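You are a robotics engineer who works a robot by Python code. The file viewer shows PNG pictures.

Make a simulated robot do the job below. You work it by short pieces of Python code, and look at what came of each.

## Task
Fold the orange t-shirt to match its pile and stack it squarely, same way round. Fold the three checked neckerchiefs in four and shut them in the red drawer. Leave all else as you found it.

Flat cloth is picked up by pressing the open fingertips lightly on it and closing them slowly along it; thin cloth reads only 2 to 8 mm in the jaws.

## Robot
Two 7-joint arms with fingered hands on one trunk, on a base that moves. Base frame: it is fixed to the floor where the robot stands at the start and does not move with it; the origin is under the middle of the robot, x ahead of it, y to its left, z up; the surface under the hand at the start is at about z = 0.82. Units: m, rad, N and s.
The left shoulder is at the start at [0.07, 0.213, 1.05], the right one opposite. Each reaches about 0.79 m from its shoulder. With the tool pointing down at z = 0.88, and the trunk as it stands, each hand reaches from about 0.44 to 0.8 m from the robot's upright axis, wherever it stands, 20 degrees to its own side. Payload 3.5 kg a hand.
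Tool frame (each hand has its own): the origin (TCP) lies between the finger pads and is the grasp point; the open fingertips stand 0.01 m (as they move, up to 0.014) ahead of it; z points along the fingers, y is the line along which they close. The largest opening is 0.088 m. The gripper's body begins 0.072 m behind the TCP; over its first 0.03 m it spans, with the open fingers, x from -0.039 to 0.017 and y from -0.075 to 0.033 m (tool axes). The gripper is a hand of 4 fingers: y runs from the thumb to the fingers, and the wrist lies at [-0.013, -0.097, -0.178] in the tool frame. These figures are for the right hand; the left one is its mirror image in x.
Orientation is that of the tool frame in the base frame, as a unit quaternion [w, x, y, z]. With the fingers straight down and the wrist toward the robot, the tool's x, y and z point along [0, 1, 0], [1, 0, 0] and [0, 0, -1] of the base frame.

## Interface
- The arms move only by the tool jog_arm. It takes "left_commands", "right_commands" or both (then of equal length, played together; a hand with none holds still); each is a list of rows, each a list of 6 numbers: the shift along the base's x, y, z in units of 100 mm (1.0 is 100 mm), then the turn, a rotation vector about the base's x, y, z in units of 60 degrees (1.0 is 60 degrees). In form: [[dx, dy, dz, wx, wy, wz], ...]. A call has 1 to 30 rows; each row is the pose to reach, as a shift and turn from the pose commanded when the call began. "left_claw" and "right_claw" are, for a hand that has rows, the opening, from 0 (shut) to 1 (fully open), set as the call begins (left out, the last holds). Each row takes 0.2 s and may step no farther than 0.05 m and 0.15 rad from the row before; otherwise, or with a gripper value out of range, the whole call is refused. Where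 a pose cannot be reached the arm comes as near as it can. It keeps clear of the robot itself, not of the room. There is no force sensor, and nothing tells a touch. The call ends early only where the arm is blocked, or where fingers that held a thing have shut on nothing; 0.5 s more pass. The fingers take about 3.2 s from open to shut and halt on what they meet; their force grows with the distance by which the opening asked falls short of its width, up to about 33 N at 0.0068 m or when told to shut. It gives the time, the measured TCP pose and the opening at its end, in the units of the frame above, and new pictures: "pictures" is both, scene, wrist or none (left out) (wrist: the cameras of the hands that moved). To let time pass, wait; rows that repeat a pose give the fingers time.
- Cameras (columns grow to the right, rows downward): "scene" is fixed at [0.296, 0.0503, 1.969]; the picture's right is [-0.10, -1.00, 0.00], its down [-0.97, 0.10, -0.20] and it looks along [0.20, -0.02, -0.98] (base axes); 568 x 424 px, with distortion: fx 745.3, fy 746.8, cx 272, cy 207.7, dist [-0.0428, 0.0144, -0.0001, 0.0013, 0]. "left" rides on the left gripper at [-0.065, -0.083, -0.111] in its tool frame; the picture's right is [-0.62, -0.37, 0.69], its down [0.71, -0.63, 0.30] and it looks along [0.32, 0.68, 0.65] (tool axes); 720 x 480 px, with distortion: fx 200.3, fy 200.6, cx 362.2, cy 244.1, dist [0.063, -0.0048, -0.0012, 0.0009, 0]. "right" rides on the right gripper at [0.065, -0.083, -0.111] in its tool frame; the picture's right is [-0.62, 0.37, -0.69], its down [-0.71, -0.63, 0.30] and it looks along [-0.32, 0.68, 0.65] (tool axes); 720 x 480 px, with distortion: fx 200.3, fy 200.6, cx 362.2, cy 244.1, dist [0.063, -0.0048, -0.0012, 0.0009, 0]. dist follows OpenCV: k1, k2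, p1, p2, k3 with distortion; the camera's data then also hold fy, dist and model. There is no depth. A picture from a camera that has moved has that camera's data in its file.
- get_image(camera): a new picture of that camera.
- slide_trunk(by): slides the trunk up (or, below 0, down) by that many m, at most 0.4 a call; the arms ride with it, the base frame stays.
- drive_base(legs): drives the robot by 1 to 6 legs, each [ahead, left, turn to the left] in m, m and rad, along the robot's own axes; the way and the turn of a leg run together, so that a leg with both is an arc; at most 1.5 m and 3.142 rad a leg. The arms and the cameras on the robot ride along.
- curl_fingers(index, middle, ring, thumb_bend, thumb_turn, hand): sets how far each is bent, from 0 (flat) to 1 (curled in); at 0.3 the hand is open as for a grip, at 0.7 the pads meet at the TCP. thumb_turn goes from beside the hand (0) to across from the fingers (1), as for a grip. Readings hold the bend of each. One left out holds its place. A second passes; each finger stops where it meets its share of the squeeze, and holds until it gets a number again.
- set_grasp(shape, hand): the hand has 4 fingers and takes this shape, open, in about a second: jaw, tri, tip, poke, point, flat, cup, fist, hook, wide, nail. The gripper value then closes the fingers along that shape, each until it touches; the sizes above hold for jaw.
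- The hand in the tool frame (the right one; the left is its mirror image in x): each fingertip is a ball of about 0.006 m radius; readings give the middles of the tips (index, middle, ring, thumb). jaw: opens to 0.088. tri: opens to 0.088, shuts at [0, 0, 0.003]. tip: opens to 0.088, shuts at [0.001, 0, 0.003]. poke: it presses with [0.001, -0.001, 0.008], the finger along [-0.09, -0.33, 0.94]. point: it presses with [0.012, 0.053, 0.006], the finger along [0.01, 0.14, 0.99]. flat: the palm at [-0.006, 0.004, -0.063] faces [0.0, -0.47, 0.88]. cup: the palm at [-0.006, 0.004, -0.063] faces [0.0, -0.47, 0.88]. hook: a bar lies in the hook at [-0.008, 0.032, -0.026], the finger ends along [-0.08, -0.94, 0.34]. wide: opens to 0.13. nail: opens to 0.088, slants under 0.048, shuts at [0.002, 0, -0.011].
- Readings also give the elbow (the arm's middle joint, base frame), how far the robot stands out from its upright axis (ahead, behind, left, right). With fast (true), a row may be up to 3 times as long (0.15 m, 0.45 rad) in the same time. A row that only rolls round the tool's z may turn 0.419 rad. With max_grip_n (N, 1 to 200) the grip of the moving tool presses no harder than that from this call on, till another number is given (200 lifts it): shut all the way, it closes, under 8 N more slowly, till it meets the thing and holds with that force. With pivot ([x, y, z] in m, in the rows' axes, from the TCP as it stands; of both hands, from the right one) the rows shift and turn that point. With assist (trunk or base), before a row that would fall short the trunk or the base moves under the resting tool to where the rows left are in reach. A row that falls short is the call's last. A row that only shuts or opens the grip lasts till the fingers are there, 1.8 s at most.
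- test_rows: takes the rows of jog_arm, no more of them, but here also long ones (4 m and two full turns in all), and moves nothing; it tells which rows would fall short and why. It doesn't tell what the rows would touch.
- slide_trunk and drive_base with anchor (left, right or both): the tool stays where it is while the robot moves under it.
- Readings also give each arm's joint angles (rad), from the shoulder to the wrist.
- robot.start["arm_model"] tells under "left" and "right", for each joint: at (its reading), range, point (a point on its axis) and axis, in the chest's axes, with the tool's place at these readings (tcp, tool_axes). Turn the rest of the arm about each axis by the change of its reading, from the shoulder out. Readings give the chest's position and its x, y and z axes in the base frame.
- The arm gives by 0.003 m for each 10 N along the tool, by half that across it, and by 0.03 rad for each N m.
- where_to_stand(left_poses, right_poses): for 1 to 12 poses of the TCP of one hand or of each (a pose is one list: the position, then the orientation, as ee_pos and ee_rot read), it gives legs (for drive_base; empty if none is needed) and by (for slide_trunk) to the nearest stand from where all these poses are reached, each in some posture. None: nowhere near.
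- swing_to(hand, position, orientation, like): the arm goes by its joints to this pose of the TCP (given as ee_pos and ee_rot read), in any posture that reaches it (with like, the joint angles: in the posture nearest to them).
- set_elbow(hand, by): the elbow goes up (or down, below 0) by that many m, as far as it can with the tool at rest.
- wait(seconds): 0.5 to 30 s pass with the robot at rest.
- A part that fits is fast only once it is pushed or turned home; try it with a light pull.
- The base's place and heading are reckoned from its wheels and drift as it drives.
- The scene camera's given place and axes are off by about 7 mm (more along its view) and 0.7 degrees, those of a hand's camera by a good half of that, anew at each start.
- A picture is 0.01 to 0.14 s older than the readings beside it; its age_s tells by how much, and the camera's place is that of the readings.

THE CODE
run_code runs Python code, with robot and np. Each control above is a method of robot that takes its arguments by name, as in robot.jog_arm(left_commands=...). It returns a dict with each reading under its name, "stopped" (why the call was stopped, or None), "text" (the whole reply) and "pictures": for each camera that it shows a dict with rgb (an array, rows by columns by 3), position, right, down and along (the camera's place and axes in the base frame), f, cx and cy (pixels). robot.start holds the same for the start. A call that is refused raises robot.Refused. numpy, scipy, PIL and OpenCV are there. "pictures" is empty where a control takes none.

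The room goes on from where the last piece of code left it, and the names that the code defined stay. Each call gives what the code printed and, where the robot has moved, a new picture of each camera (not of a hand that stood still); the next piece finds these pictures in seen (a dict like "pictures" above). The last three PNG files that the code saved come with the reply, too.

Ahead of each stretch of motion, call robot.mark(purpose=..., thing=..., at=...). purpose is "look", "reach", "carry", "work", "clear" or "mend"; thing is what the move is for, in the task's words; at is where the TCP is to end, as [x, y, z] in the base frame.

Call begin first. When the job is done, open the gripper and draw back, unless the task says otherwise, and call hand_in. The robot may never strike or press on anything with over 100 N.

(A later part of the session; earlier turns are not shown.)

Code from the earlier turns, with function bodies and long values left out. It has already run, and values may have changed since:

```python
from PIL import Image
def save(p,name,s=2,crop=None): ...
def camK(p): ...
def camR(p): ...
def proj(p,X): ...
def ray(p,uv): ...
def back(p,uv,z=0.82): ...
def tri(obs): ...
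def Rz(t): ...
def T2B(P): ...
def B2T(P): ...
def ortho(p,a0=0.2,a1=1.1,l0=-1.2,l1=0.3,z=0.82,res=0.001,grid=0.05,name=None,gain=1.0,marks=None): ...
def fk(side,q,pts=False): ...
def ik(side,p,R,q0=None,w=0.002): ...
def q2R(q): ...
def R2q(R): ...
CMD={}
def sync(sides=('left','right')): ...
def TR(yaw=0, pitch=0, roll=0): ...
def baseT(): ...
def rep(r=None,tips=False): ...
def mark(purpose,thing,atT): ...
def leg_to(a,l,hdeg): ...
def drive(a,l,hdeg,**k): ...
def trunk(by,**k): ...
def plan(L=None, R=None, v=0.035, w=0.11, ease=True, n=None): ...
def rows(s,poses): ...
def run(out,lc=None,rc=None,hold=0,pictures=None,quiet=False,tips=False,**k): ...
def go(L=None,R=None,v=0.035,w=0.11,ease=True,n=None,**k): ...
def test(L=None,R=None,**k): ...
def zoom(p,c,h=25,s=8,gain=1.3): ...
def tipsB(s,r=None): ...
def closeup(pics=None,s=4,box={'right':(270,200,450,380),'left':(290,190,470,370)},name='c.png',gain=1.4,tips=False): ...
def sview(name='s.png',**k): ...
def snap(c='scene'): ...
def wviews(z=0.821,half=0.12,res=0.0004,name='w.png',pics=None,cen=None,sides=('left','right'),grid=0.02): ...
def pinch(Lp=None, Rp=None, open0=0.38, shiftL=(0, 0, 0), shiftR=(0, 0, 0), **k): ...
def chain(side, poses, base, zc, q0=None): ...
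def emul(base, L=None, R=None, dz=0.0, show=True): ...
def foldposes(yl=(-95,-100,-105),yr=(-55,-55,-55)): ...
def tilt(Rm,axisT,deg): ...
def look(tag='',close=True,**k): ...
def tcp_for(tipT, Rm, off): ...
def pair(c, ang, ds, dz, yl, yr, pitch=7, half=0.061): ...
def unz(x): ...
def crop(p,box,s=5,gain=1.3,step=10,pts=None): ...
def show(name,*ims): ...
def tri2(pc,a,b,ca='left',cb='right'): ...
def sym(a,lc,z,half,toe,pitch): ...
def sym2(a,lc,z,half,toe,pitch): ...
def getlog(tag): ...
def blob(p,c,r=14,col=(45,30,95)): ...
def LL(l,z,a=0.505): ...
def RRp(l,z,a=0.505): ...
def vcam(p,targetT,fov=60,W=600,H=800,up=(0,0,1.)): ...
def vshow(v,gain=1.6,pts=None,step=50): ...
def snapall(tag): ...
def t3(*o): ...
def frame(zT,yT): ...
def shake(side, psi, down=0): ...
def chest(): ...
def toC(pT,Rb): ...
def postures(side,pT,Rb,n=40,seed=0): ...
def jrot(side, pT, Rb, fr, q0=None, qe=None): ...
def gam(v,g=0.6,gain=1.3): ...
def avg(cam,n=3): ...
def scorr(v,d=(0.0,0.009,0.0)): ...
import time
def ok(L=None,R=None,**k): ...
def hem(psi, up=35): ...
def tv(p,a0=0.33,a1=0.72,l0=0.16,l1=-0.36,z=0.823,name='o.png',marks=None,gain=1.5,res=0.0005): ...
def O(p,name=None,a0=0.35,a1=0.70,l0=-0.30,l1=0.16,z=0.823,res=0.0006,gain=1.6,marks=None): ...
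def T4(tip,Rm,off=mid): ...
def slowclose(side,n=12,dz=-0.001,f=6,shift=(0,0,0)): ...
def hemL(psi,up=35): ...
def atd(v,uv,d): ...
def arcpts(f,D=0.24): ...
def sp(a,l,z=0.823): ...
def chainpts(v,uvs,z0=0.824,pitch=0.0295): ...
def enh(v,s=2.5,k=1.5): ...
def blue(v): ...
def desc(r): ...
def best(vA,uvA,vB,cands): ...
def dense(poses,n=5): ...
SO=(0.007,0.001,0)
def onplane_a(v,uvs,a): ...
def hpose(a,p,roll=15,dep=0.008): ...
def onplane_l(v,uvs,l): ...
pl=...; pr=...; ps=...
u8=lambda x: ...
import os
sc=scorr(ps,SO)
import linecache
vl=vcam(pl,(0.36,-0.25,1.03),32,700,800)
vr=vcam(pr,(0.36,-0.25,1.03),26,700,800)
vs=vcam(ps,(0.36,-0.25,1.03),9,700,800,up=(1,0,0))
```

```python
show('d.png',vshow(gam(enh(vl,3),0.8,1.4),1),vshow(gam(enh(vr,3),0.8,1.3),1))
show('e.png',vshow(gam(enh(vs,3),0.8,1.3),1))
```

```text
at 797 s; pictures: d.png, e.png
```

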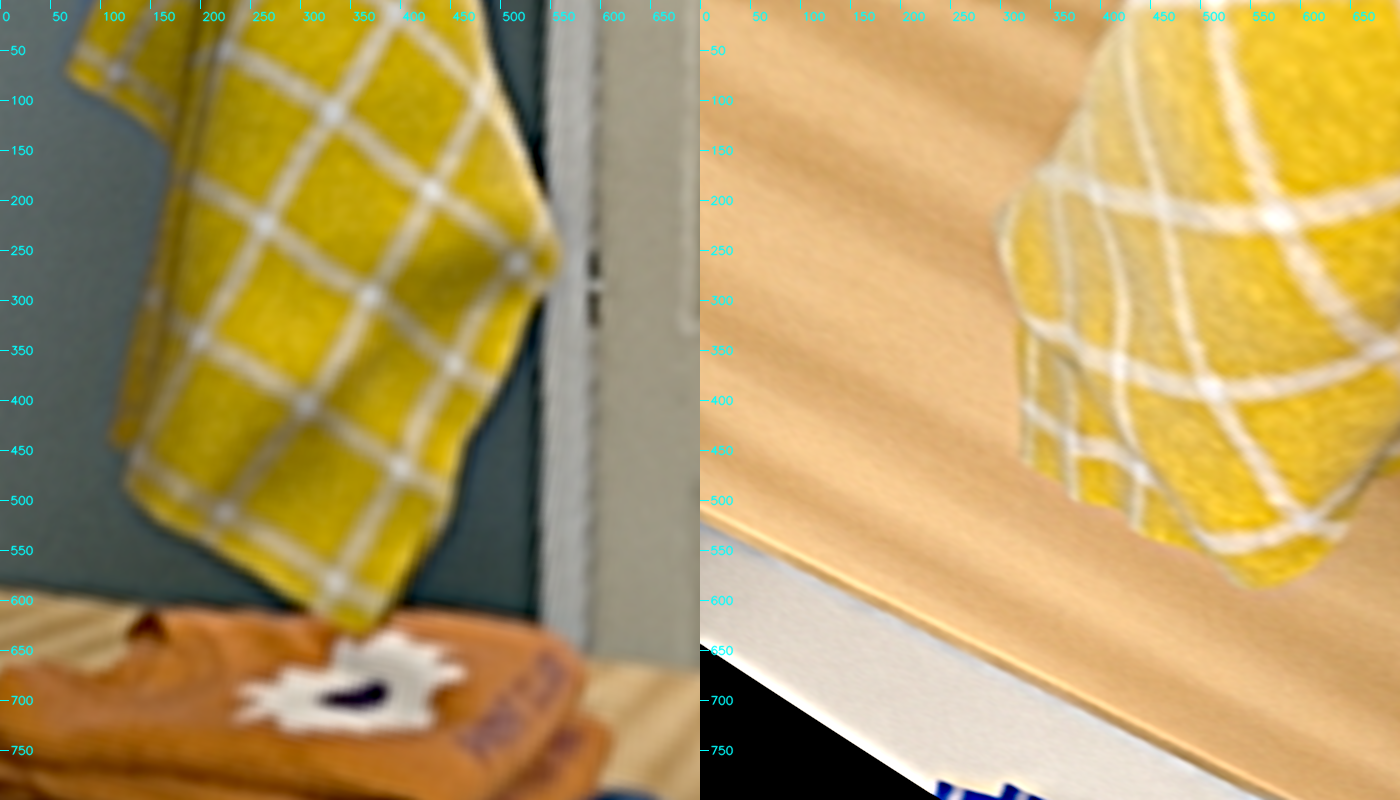

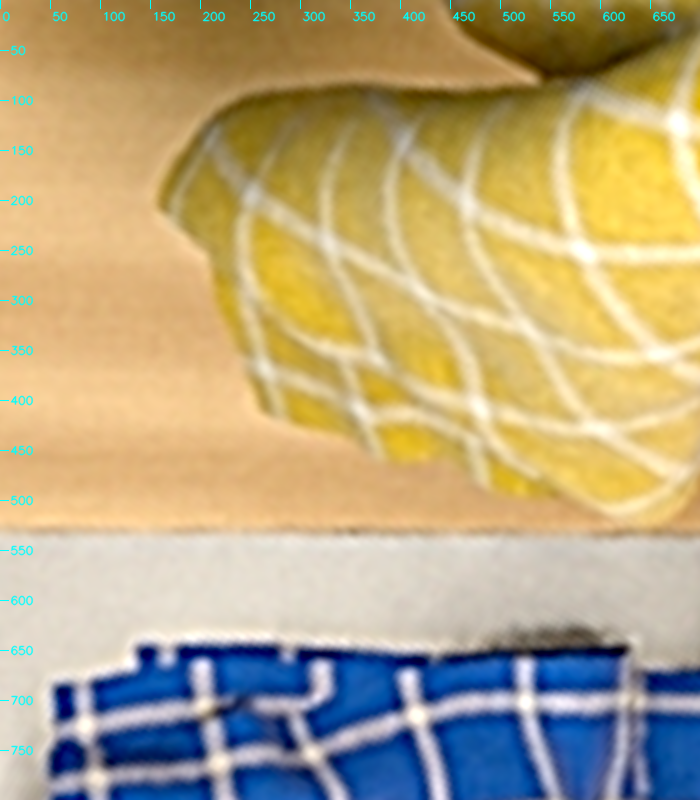

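```python
c1=[(330,410),(372,440),(440,472),(515,540),(605,525)]; s1=[(262,368),(362,410),(475,440),(620,510)]
for uv in [(335,580),(400,467),(453,362),(517,263)]: best(vl,uv,vr,c1); best(vl,uv,vs,s1)
c2=[(330,322),(360,335),(420,365),(512,388),(685,350)]; s2=[(245,290),(375,358),(480,410),(595,428),(685,470)]
print()
for uv in [(225,512),(305,402),(371,296),(432,190),(485,97)]: best(vl,uv,vr,c2); best(vl,uv,vs,s2)
c3=[(350,178),(390,195),(460,210),(577,217)]; s3=[(212,140),(252,195),(327,243),(425,293),(530,330),(660,355)]
print()
for uv in [(135,455),(200,341),(265,224),(333,113),(395,15)]: best(vl,uv,vr,c3); best(vl,uv,vs,s3)
```

```text
(335, 580) [(0.0011, (372, 440), [0.3658, -0.2523, 0.99]), (0.0017, (440, 472), [0.3698, -0.2669, 0.9859])]
(335, 580) [(0.0032, (362, 410), [0.3643, -0.2588, 0.9886]), (0.0047, (262, 368), [0.3649, -0.2416, 0.9919])]
(400, 467) [(0.0014, (440, 472), [0.3582, -0.2705, 1.0135]), (0.0022, (605, 525), [0.3679, -0.303, 1.008])]
(400, 467) [(0.0026, (475, 440), [0.3565, -0.2768, 1.0124]), (0.0041, (362, 410), [0.3555, -0.2567, 1.0149])]
(453, 362) [(0.0004, (605, 525), [0.3566, -0.3035, 1.0356]), (0.0019, (515, 540), [0.3489, -0.2892, 1.0359])]
(453, 362) [(0.0035, (475, 440), [0.3489, -0.2738, 1.0372]), (0.0074, (620, 510), [0.3463, -0.2981, 1.0362])]
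(517, 263) [(0.002, (515, 540), [0.338, -0.2912, 1.0603]), (0.0043, (605, 525), [0.3444, -0.3043, 1.0612])]
(517, 263) [(0.0004, (620, 510), [0.3376, -0.2951, 1.0598]), (0.0105, (475, 440), [0.3405, -0.271, 1.0596])]

(225, 512) [(0.0005, (330, 322), [0.3818, -0.2346, 1.0063]), (0.0018, (360, 335), [0.3838, -0.2406, 1.0047])]
(225, 512) [(0.0004, (245, 290), [0.3825, -0.234, 1.0065]), (0.0114, (375, 358), [0.3803, -0.2541, 1.004])]
(305, 402) [(0.0009, (420, 365), [0.374, -0.2583, 1.0281]), (0.0013, (685, 350), [0.3989, -0.304, 1.0245])]
(305, 402) [(0.0023, (375, 358), [0.3702, -0.254, 1.0289]), (0.0088, (245, 290), [0.3725, -0.2337, 1.0305])]
(371, 296) [(0.0, (512, 388), [0.3675, -0.2784, 1.0521]), (0.0017, (420, 365), [0.3623, -0.2626, 1.0529])]
(371, 296) [(0.0033, (480, 410), [0.3598, -0.269, 1.0522]), (0.0049, (375, 358), [0.3615, -0.2525, 1.0524])]
(432, 190) [(0.0023, (512, 388), [0.3557, -0.2811, 1.0774]), (0.0038, (420, 365), [0.3515, -0.2666, 1.077])]
(432, 190) [(0.0017, (595, 428), [0.3533, -0.2857, 1.0768]), (0.0036, (480, 410), [0.3515, -0.2666, 1.0756])]
(485, 97) [(0.0043, (512, 388), [0.3456, -0.2834, 1.0991]), (0.0055, (420, 365), [0.3422, -0.27, 1.0977])]
(485, 97) [(0.0016, (685, 470), [0.3444, -0.2968, 1.0991]), (0.0045, (595, 428), [0.346, -0.2829, 1.0975])]

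(135, 455) [(0.0008, (460, 210), [0.4135, -0.2492, 1.015]), (0.0011, (390, 195), [0.4071, -0.2361, 1.0177])]
(135, 455) [(0.0017, (252, 195), [0.4014, -0.2323, 1.0179]), (0.0048, (212, 140), [0.4063, -0.228, 1.0182])]
(200, 341) [(0.0002, (460, 210), [0.3998, -0.2539, 1.042]), (0.001, (577, 217), [0.4103, -0.2738, 1.0405])]
(200, 341) [(0.0022, (327, 243), [0.3901, -0.2422, 1.0425]), (0.0052, (252, 195), [0.3924, -0.2317, 1.0429])]
(265, 224) [(0.0001, (577, 217), [0.3948, -0.2767, 1.0693]), (0.0011, (460, 210), [0.3861, -0.2585, 1.069])]
(265, 224) [(0.0033, (425, 293), [0.3795, -0.2552, 1.0682]), (0.0048, (327, 243), [0.3812, -0.241, 1.0678])]
(333, 113) [(0.0018, (577, 217), [0.3797, -0.2798, 1.096]), (0.0026, (460, 210), [0.3727, -0.2631, 1.0943])]
(333, 113) [(0.0027, (530, 330), [0.3702, -0.2694, 1.0937]), (0.0042, (425, 293), [0.3704, -0.2537, 1.092])]
(395, 15) [(0.0034, (577, 217), [0.3666, -0.2824, 1.119]), (0.0041, (460, 210), [0.3609, -0.2671, 1.1162])]
(395, 15) [(0.0019, (660, 355), [0.3633, -0.2873, 1.1181]), (0.0043, (530, 330), [0.3618, -0.2675, 1.1145])]
at 797 s; pictures: none, as the robot has not moved
```

```python
psi=-54; h=np.array([np.cos(np.radians(psi)),np.sin(np.radians(psi)),0])
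G=np.array([0.367,-0.247,1.002]); pre=G-0.05*h-[0,0,0.019]; RL=hemL(psi,40)
Rs=jrot('left',pre,RL,[0.55])
L=[((0.295,-0.16,0.99),Rs[0]),(pre,RL)]
good=ok(L+[(G-[0,0,0.019],RL),(G,RL)]); print(pre,good)
if good:
    mark('reach','yellow neckerchief',G)
    r=go(L,v=0.03,lc=0.38,tips=True)
    pl2=avg('left',4); pr2=avg('right',4); ps2=scorr(avg('scene',3),SO)
    vl2=vcam(pl2,(0.365,-0.245,1.01),45,650,800); vr2=vcam(pr2,(0.36,-0.24,1.0),26,650,800); vs2=vcam(ps2,(0.36,-0.24,1.0),9,650,800,up=(1,0,0))
    tp=np.vstack([B2T(tipsB('left')),G])
    show('a.png',vshow(gam(enh(vl2),0.8,1.3),1.0,tp),vshow(gam(enh(vr2,4),0.8,1.3),1.0,tp),vshow(gam(enh(vs2,4),0.8,1.3),1.0,tp))
```

```text
left qe [ 0.59  0.37  2.06  1.75 -0.06  0.15  0.68]
[ 0.3376 -0.2065  0.983 ] True
t=799.9 stopped=None base [-0.1828 -0.0982 -0.0396] chest z 1.1511
  left [ 0.3388 -0.2067  0.9822] err [ 0.0012 -0.0002 -0.0008] rerr [-0.001  0.004  0.003] w 0.0338 q [0.651, 0.4, 1.962, 1.761, -0.134, 0.166, 0.724]
     bend [0.55, 0.55, 0.54, 0.55, 1.0] tipsT [[0.3531, -0.2171, 0.966], [0.3411, -0.2256, 0.9665], [0.3287, -0.232, 0.9644], [0.3319, -0.1972, 1.0016]]
  right [ 0.3907 -0.3003  1.2598] err [ 0.0007 -0.0003 -0.0002] rerr [-0.002 -0.001 -0.003] w 0.0 q [2.562, 0.757, 1.1, 1.466, 0.88, -0.419, -1.098]
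     bend [0.71, 0.71, 0.72, 0.7, 1.0] tipsT [[0.3894, -0.296, 1.2573], [0.3969, -0.3069, 1.2558], [0.4007, -0.3216, 1.2591], [0.3879, -0.3028, 1.2556]]
at 800 s; pictures: scene, left, a.png
```

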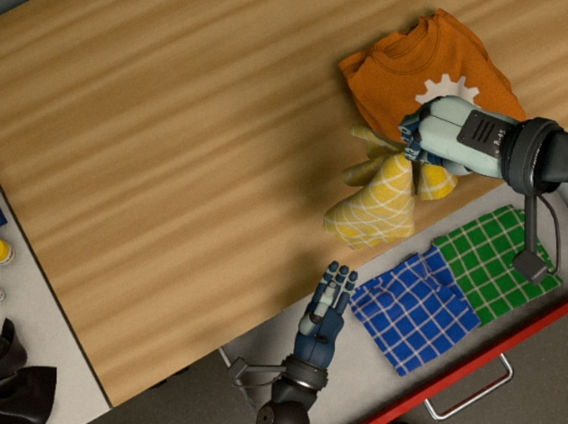

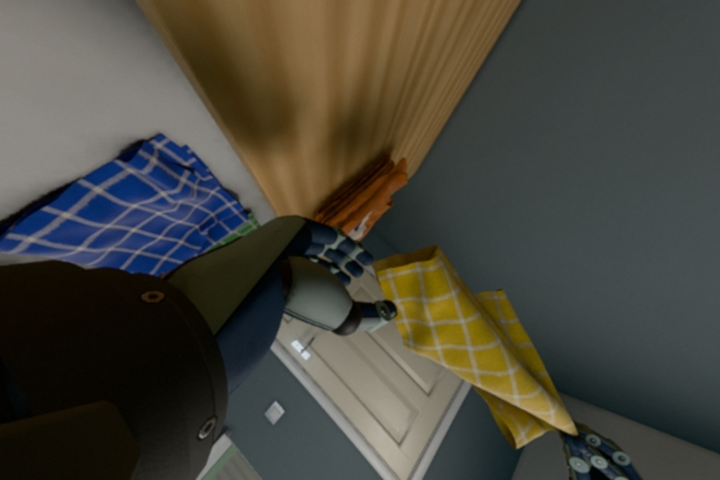

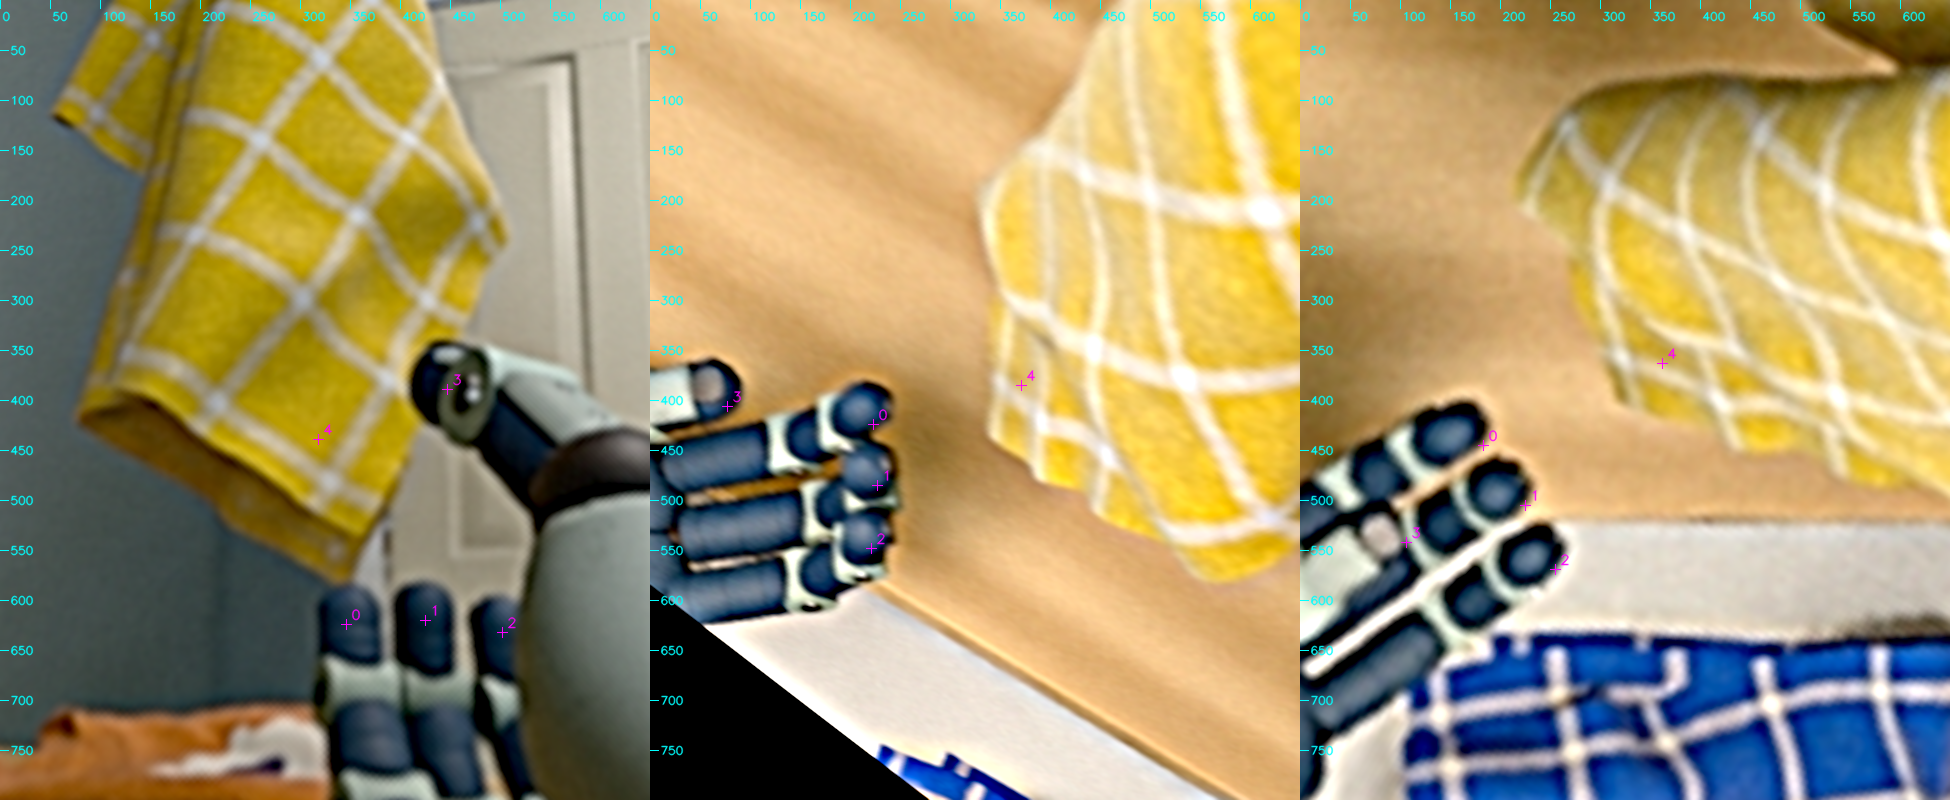

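```python
print(B2T(pl['position']),B2T(pl2['position']))
for a,b in [((335,580),(328,483)),((225,512),(215,403)),((400,467),(388,383)),((305,402),(303,300))]: t3((vl,a),(vl2,b))
print('with right / scene')
t3((vl2,(328,483)),(vr2,(352,385))); t3((vl2,(328,483)),(vs2,(320,358)))
t3((vl2,(388,383)),(vr2,(392,422))); t3((vl2,(388,383)),(vs2,(420,400)))
v=vcam(pl2,(0.37,-0.26,0.99),24,900,800); show('a.png',vshow(gam(enh(v),0.6,1.6),1.0))
```

```text
[0.2358 0.0227 1.0552] [ 0.3097 -0.0558  0.9741]
[ 0.363  -0.2453  0.992 ] [0.0016 0.0016] dist to hands [0.047 0.275]
[ 0.3823 -0.2315  1.0074] [0.0016 0.0016] dist to hands [0.056 0.262]
[ 0.3537 -0.26    1.0152] [0.0013 0.0013] dist to hands [0.064 0.251]
[ 0.3678 -0.2416  1.0303] [0.0011 0.0011] dist to hands [0.066 0.238]
with right / scene
[ 0.3658 -0.2427  0.9933] [0.0021 0.0021] dist to hands [0.046 0.274]
[ 0.3661 -0.241   0.9925] [0.0028 0.0028] dist to hands [0.045 0.275]
[ 0.3562 -0.2571  1.016 ] [0.0019 0.0019] dist to hands [0.063 0.25 ]
[ 0.3566 -0.2564  1.0154] [0.0025 0.0025] dist to hands [0.062 0.251]
at 800 s; pictures: a.png
```

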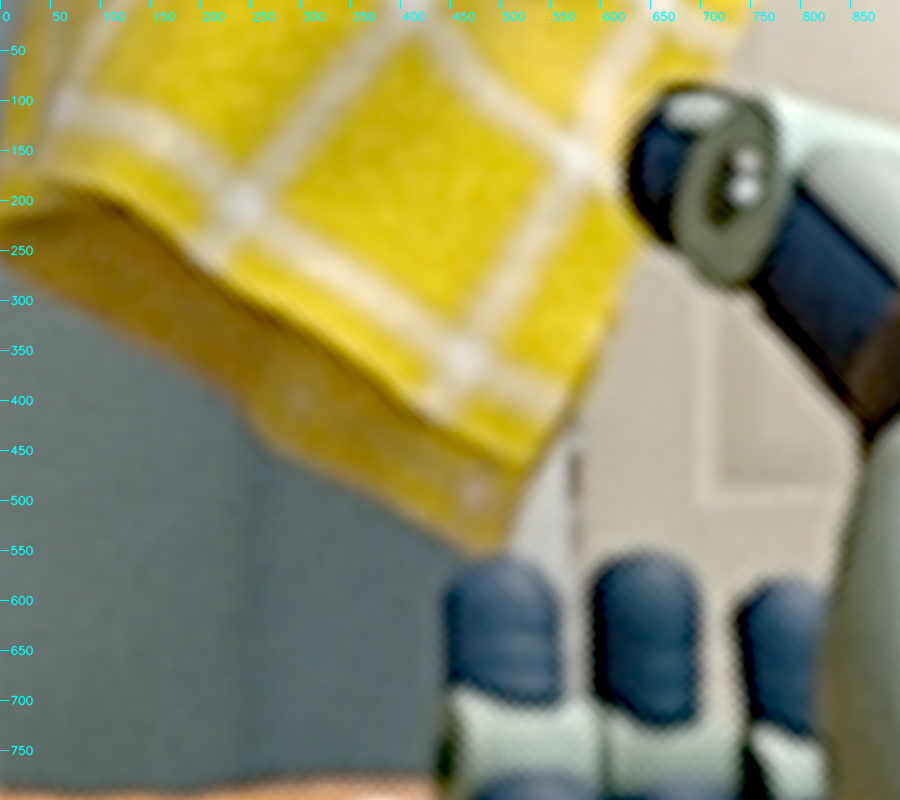

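```python
G=np.array([0.3655,-0.2455,1.0035])
mark('reach','yellow neckerchief',G)
r=go([(G-0.006*h-[0,0,0.020],RL),(G-[0,0,0.012],RL),(G,RL)],v=0.014,quiet=True)
r=run({'left':[CMD['left']]*7},lc=0,max_grip_n=12,tips=True)
pl2=avg('left',4); pr2=avg('right',4)
vl2=vcam(pl2,(0.365,-0.245,1.01),45,800,800); vr2=vcam(pr2,(0.36,-0.24,1.0),24,800,800)
show('a.png',vshow(gam(enh(vl2),0.8,1.3),1.0),vshow(gam(enh(vr2,4),0.8,1.3),1.0))
```

```text
t=805.1 stopped=None base [-0.1828 -0.0982 -0.0396] chest z 1.1516
  left [ 0.3665 -0.2453  1.0028] err [ 0.001   0.0002 -0.0007] rerr [0.001 0.001 0.004] w 0.0 q [0.733, 0.258, 1.986, 1.62, -0.086, 0.187, 0.742]
     bend [0.7, 0.71, 0.72, 0.32, 1.0] tipsT [[0.3736, -0.2443, 1.0029], [0.3618, -0.2543, 1.0044], [0.3474, -0.2582, 1.0035], [0.3655, -0.2451, 1.0091]]
  right [ 0.3907 -0.3006  1.2597] err [ 0.0007 -0.0006 -0.0003] rerr [-0.002 -0.001 -0.003] w 0.0 q [2.562, 0.759, 1.1, 1.468, 0.88, -0.417, -1.096]
     bend [0.71, 0.71, 0.72, 0.7, 1.0] tipsT [[0.3894, -0.2962, 1.2572], [0.3969, -0.3071, 1.2557], [0.4007, -0.3218, 1.259], [0.3879, -0.303, 1.2555]]
at 806 s; pictures: scene, left, a.png
```

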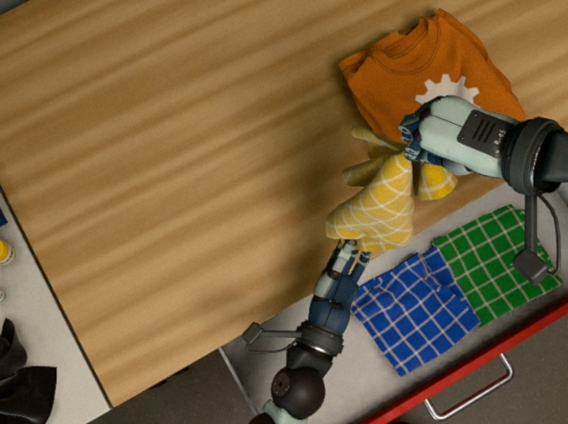

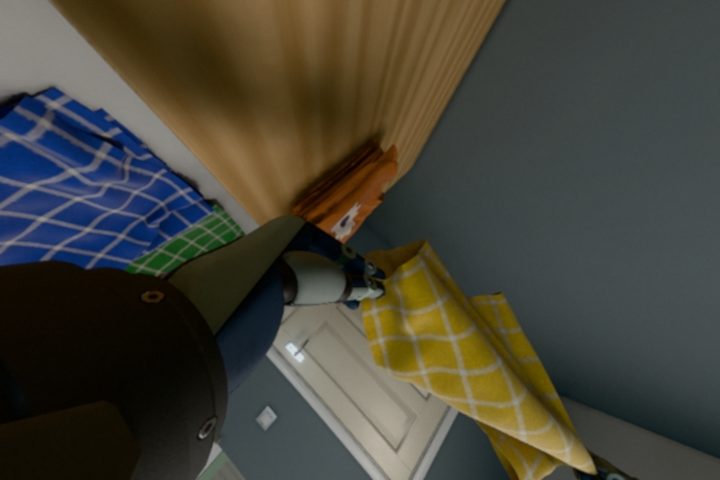

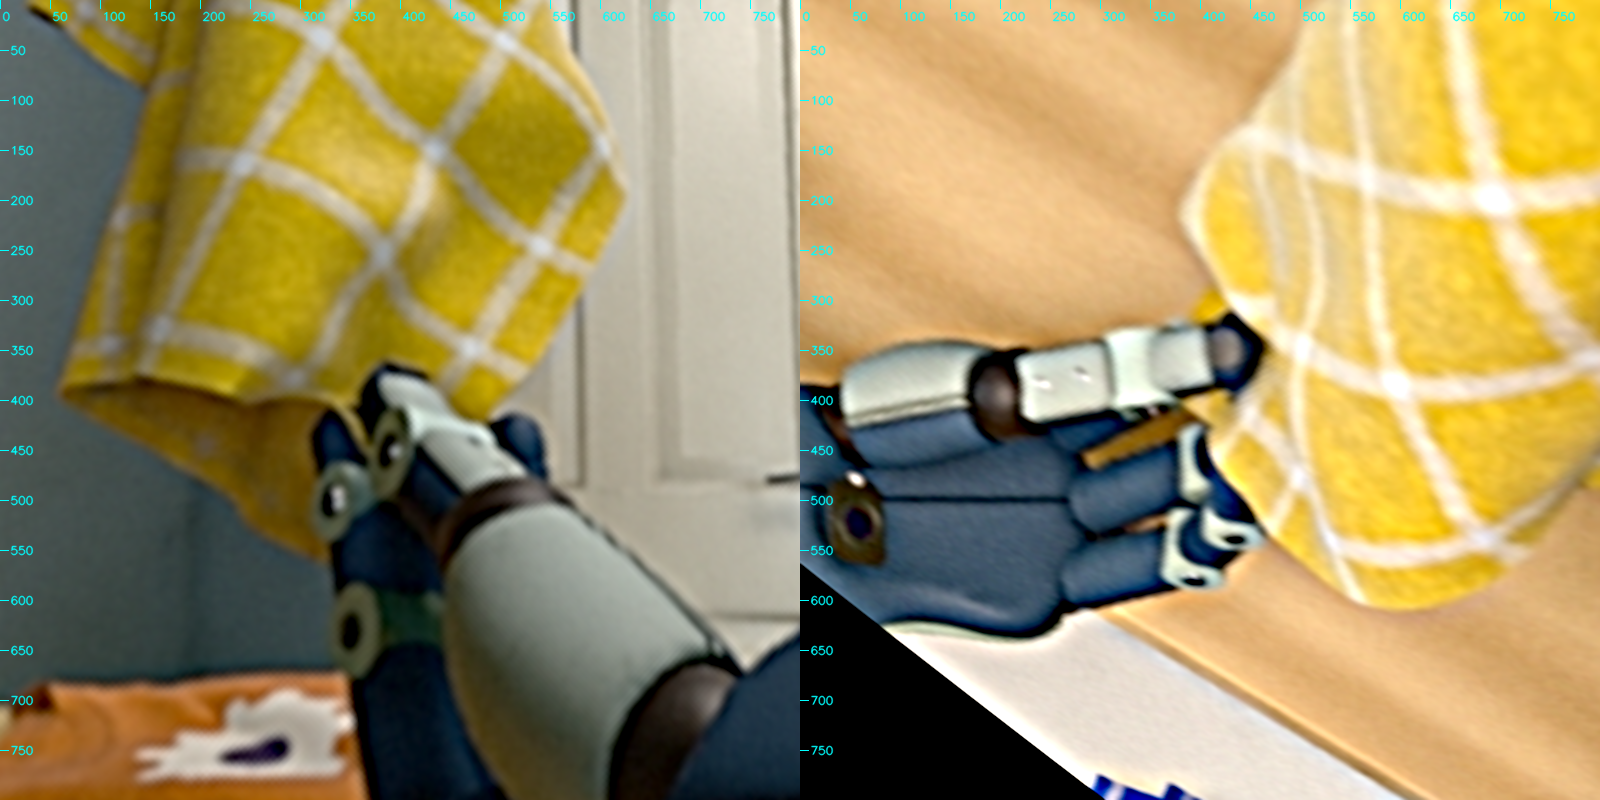

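```python
pL1=np.array([0.40,-0.09,1.33]); SL=shake('left',-62,42)
fr=[0.2,0.45,0.72]
RLs=jrot('left',pL1,SL,fr)+[SL]
L=list(zip([(0.365,-0.185,1.05),(0.372,-0.125,1.13),(0.387,-0.095,1.235),pL1],RLs))
R=[((0.39,-0.30,1.25),TR(30,18)),((0.39,-0.30,1.225),TR(30,18)),((0.388,-0.29,1.195),TR(30,20)),((0.385,-0.27,1.17),TR(32,24))]
for a,b in zip(L,R): print(np.round(B2T(a[1][:,2]),2),np.round(B2T(a[1][:,1]),2),round(np.linalg.norm(np.array(a[0])-b[0]),3))
good=ok(L,R); print(good)
if good:
    mark('carry','yellow neckerchief',pL1)
    r=go(L,R,v=0.035,tips=True)
    pl=avg('left',3); pr=avg('right',3); ps=scorr(avg('scene',3),SO)
    c=(0.39,-0.18,1.13)
    show('a.png',vshow(gam(vcam(pl,c,90,650,800),0.8,1.3),1.0),vshow(gam(vcam(pr,c,100,650,800),0.8,1.3),1.0),vshow(gam(vcam(ps,c,26,650,800,up=(1,0,0)),0.8,1.3),1.0))
```

```text
left qe [ 2.62  0.25  1.13  1.33  0.95 -0.26  0.49]
[ 0.07 -0.86  0.51] [ 0.52 -0.4  -0.75] 0.232
[-0.19 -0.98  0.06] [ 0.74 -0.18 -0.64] 0.2
[-0.06 -0.9  -0.44] [ 0.92  0.12 -0.37] 0.199
[ 0.35 -0.66 -0.67] [0.88 0.47 0.  ] 0.241
True
t=812.1 stopped=None base [-0.1828 -0.0982 -0.0396] chest z 1.1513
  left [ 0.4014 -0.0901  1.3297] err [ 0.0014 -0.0001 -0.0003] rerr [ 0.    -0.004  0.003] w 0.0 q [2.449, 0.286, 1.47, 1.258, 1.21, -0.072, 0.321]
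     bend [0.7, 0.71, 0.72, 0.32, 1.0] tipsT [[0.4054, -0.0953, 1.3313], [0.4002, -0.0881, 1.3196], [0.3933, -0.0768, 1.3127], [0.3988, -0.0941, 1.3262]]
  right [ 0.3857 -0.2701  1.1696] err [ 0.0007 -0.0001 -0.0004] rerr [-0.001  0.007 -0.004] w 0.0 q [2.402, 0.934, 1.115, 1.827, 0.67, -0.093, -1.038]
     bend [0.71, 0.71, 0.72, 0.7, 1.0] tipsT [[0.3844, -0.2657, 1.1672], [0.3924, -0.2763, 1.1658], [0.3964, -0.291, 1.1686], [0.3833, -0.2724, 1.165]]
at 814 s; pictures: scene, right, left, a.png
```

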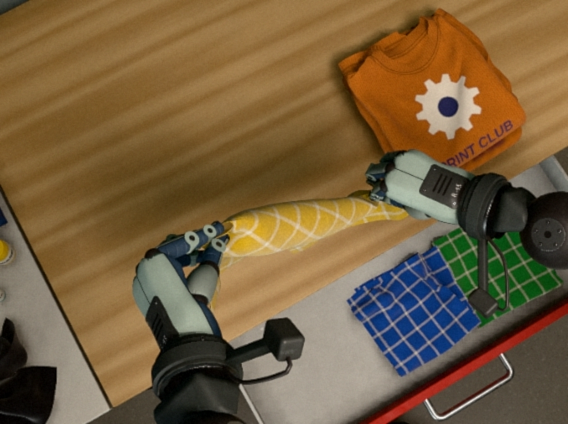

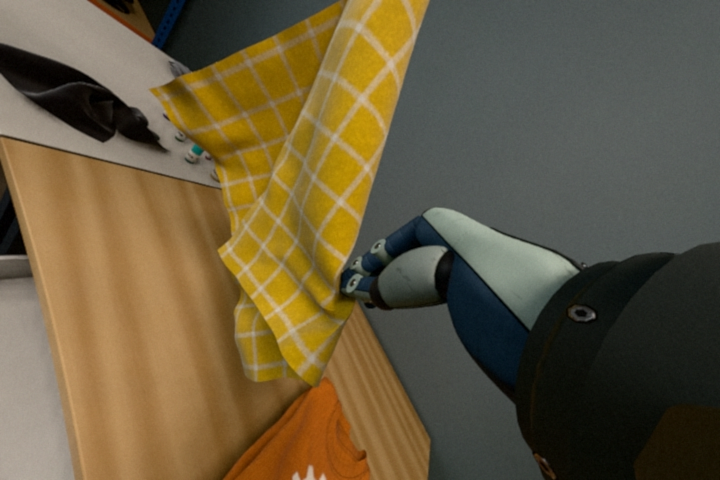

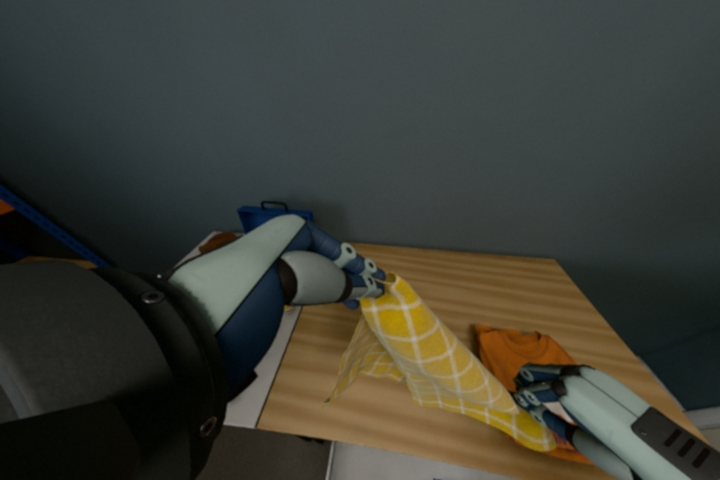

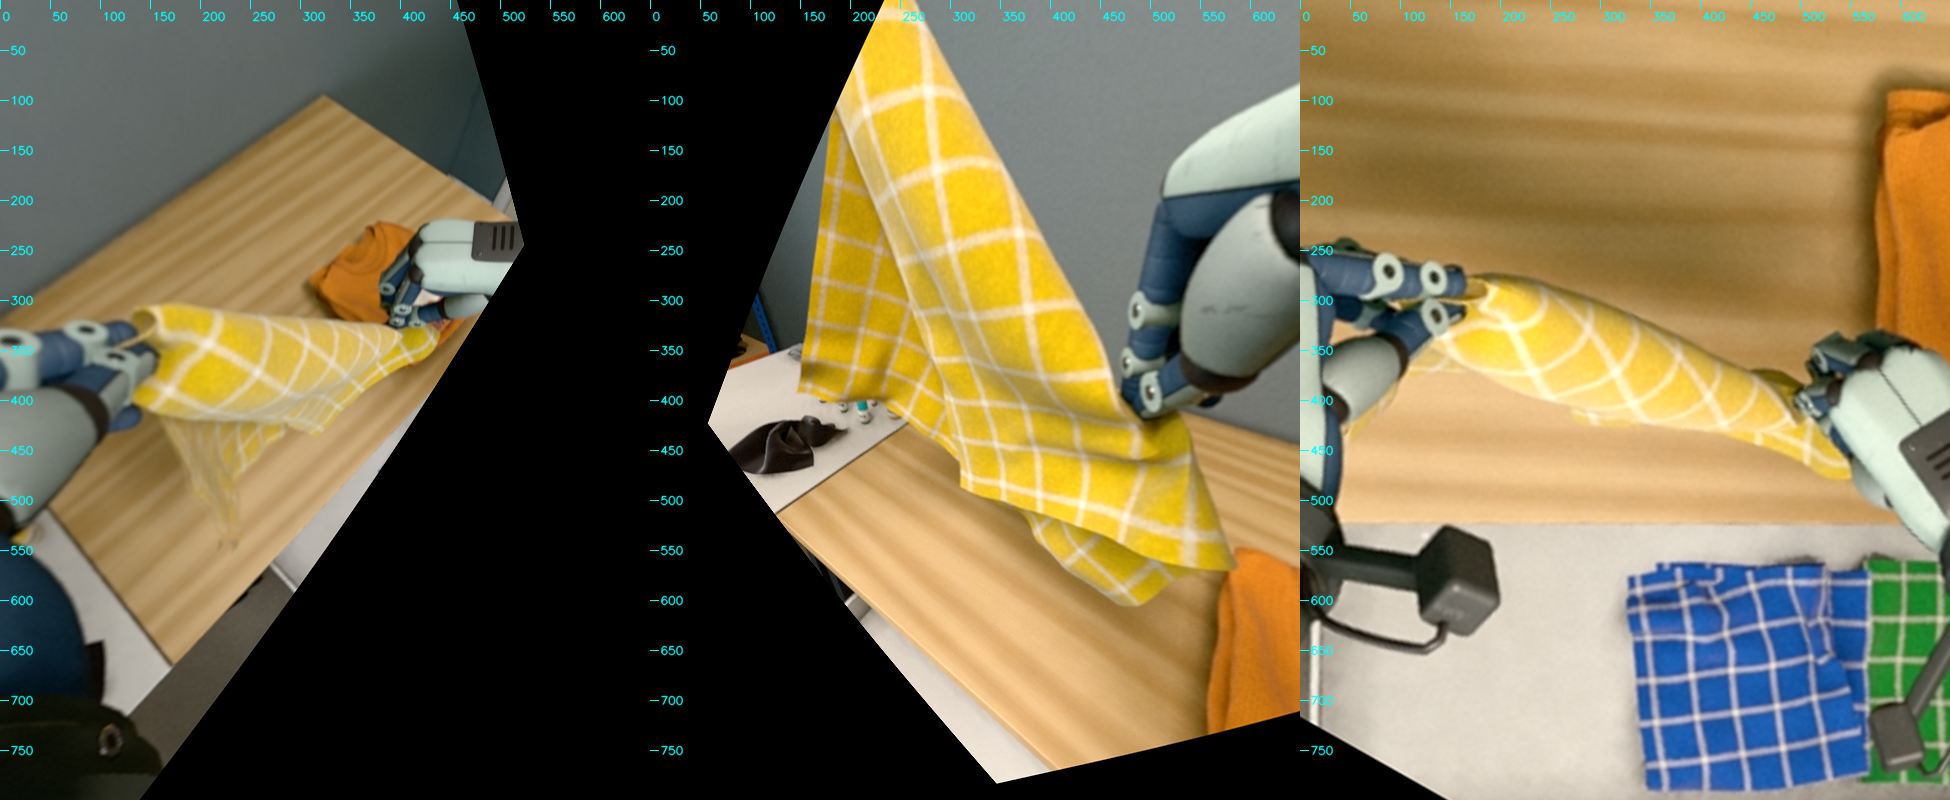

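```python
RR=hem(35,40); pR=(0.30,-0.24,1.0)
Rs=jrot('right',pR,RR,[0.15,0.4,0.65])
for Rm in Rs: print(np.round(B2T(Rm[:,2]),2),np.round(B2T(Rm[:,1]),2))
R0=[((0.387,-0.235,1.15),TR(34,27))]
R=[((0.365,-0.265,1.155),Rs[0]),((0.32,-0.285,1.10),Rs[1]),((0.285,-0.275,1.05),Rs[2])]
good=ok(R=R0+R); print(good)
if good:
    mark('clear','yellow neckerchief',R[-1][0])
    r=go(R=R0,n=7,ease=False,rc=0.38,quiet=True)
    mark('reach','yellow neckerchief',R[-1][0])
    r=go(R=R,v=0.03); time.sleep(1.5)
    pl=avg('left',4); pr=avg('right',4); ps=scorr(avg('scene',3),SO)
    c=(0.40,-0.10,1.12)
    show('a.png',vshow(gam(vcam(pl,c,60,650,900,up=(1,0,0)),0.8,1.3),1.0),vshow(gam(vcam(pr,c,75,650,900),0.8,1.3),1.0),vshow(gam(vcam(ps,c,20,650,900,up=(1,0,0)),0.8,1.3),1.0))
```

```text
right qe [ 1.14  1.11  1.09  2.2  -0.89  0.21  0.9 ]
[ 0.19  0.52 -0.84] [0.87 0.3  0.39]
[ 0.01  0.91 -0.42] [0.99 0.04 0.1 ]
[0.09 0.98 0.18] [ 0.92 -0.02 -0.38]
True
t=820.7 stopped=None base [-0.1828 -0.0982 -0.0396] chest z 1.1511
  left [ 0.4014 -0.0903  1.3296] err [ 0.0014 -0.0003 -0.0004] rerr [ 0.    -0.004  0.003] w 0.0 q [2.449, 0.286, 1.47, 1.257, 1.208, -0.072, 0.319]
  right [ 0.2855 -0.2749  1.0489] err [ 0.0005  0.0001 -0.0011] rerr [0.002 0.002 0.004] w 0.0317 q [1.758, 1.445, 0.934, 2.135, -0.258, -0.227, 0.187]
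at 822 s; pictures: scene, right, a.png
```

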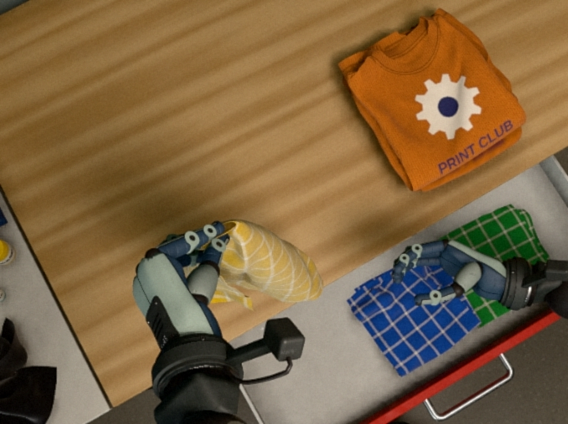

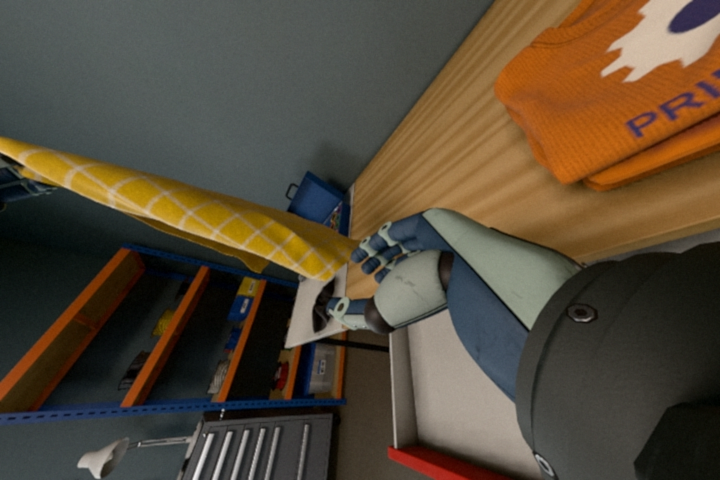

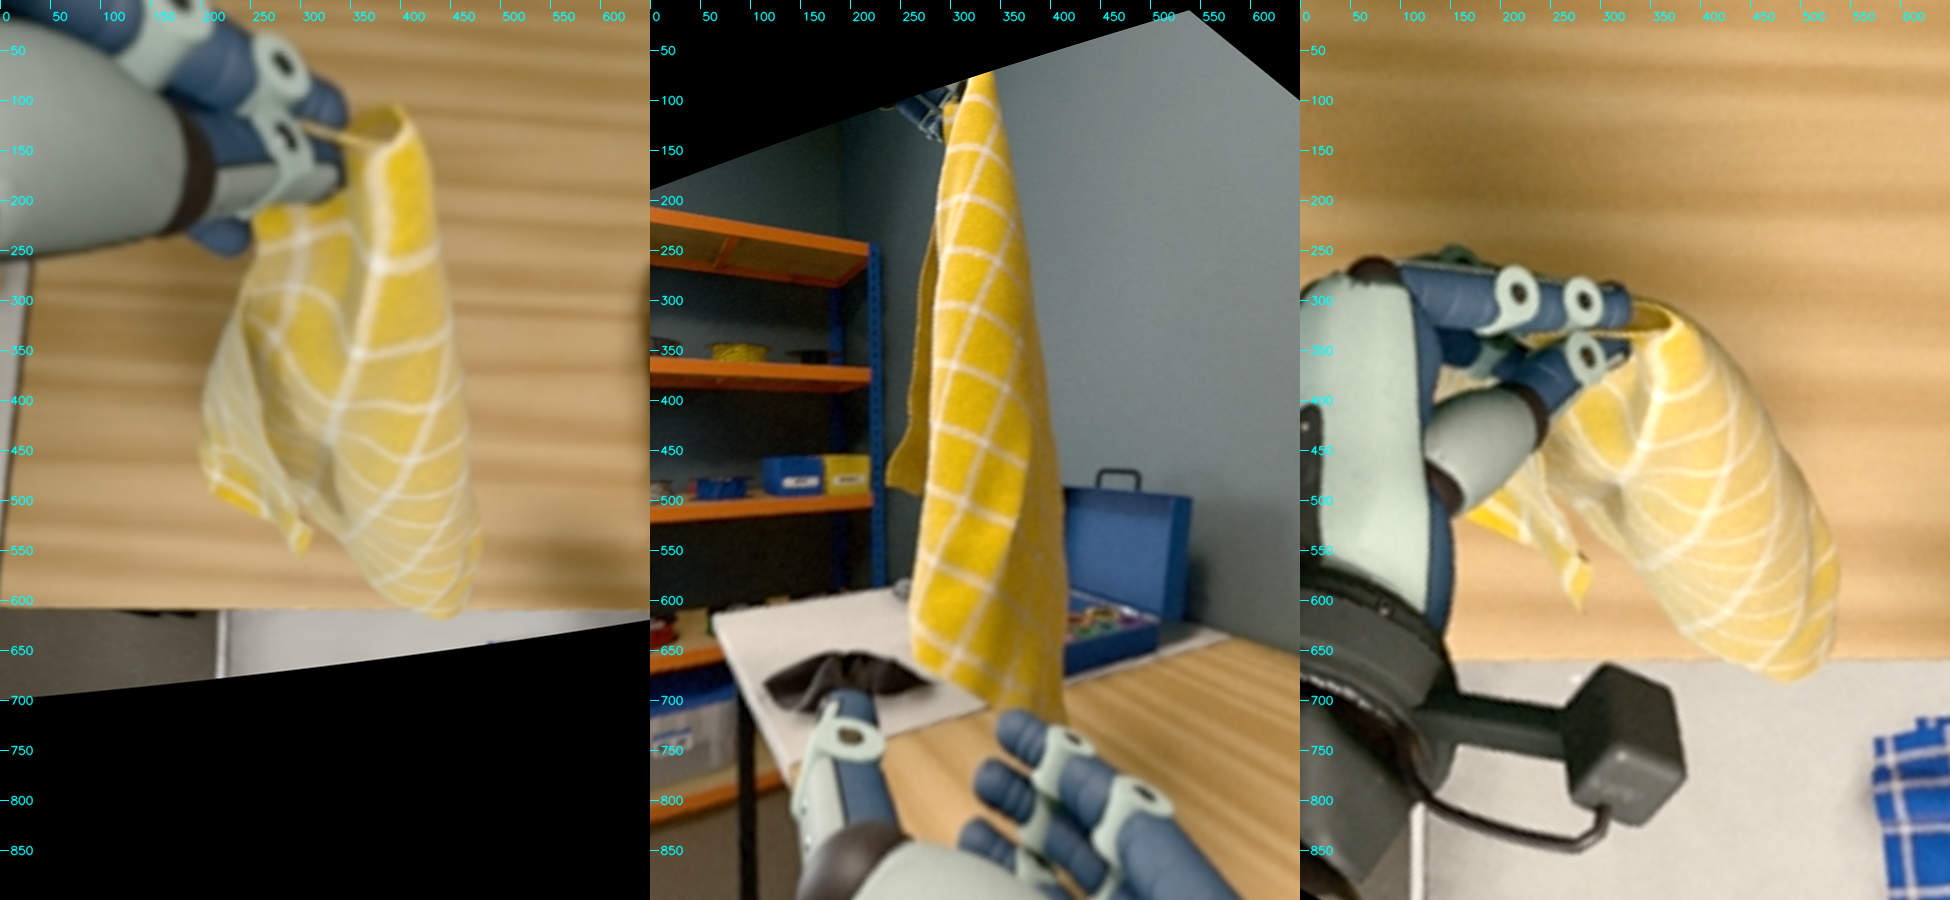

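```python
pl=avg('left',6); pr=avg('right',6); ps=scorr(avg('scene',5),SO)
for p in (pl,pr,ps): print(B2T(p['position']))
vl=vcam(pl,(0.385,-0.10,1.1),42,900,900,up=(1,0,0)); vr=vcam(pr,(0.39,-0.10,1.05),48,700,900); vs=vcam(ps,(0.39,-0.10,1.1),12,900,900,up=(1,0,0))
show('a.png',vshow(gam(enh(vl,3),0.8,1.3),1.0),vshow(gam(enh(vr,3),0.65,1.5),1.0))
show('b.png',vshow(gam(enh(vs,3),0.8,1.3),1.0))
```

```text
[ 0.3093 -0.0954  1.4516]
[ 0.2226 -0.3962  1.1219]
[ 0.2841 -0.0745  1.969 ]
at 822 s; pictures: a.png, b.png
```

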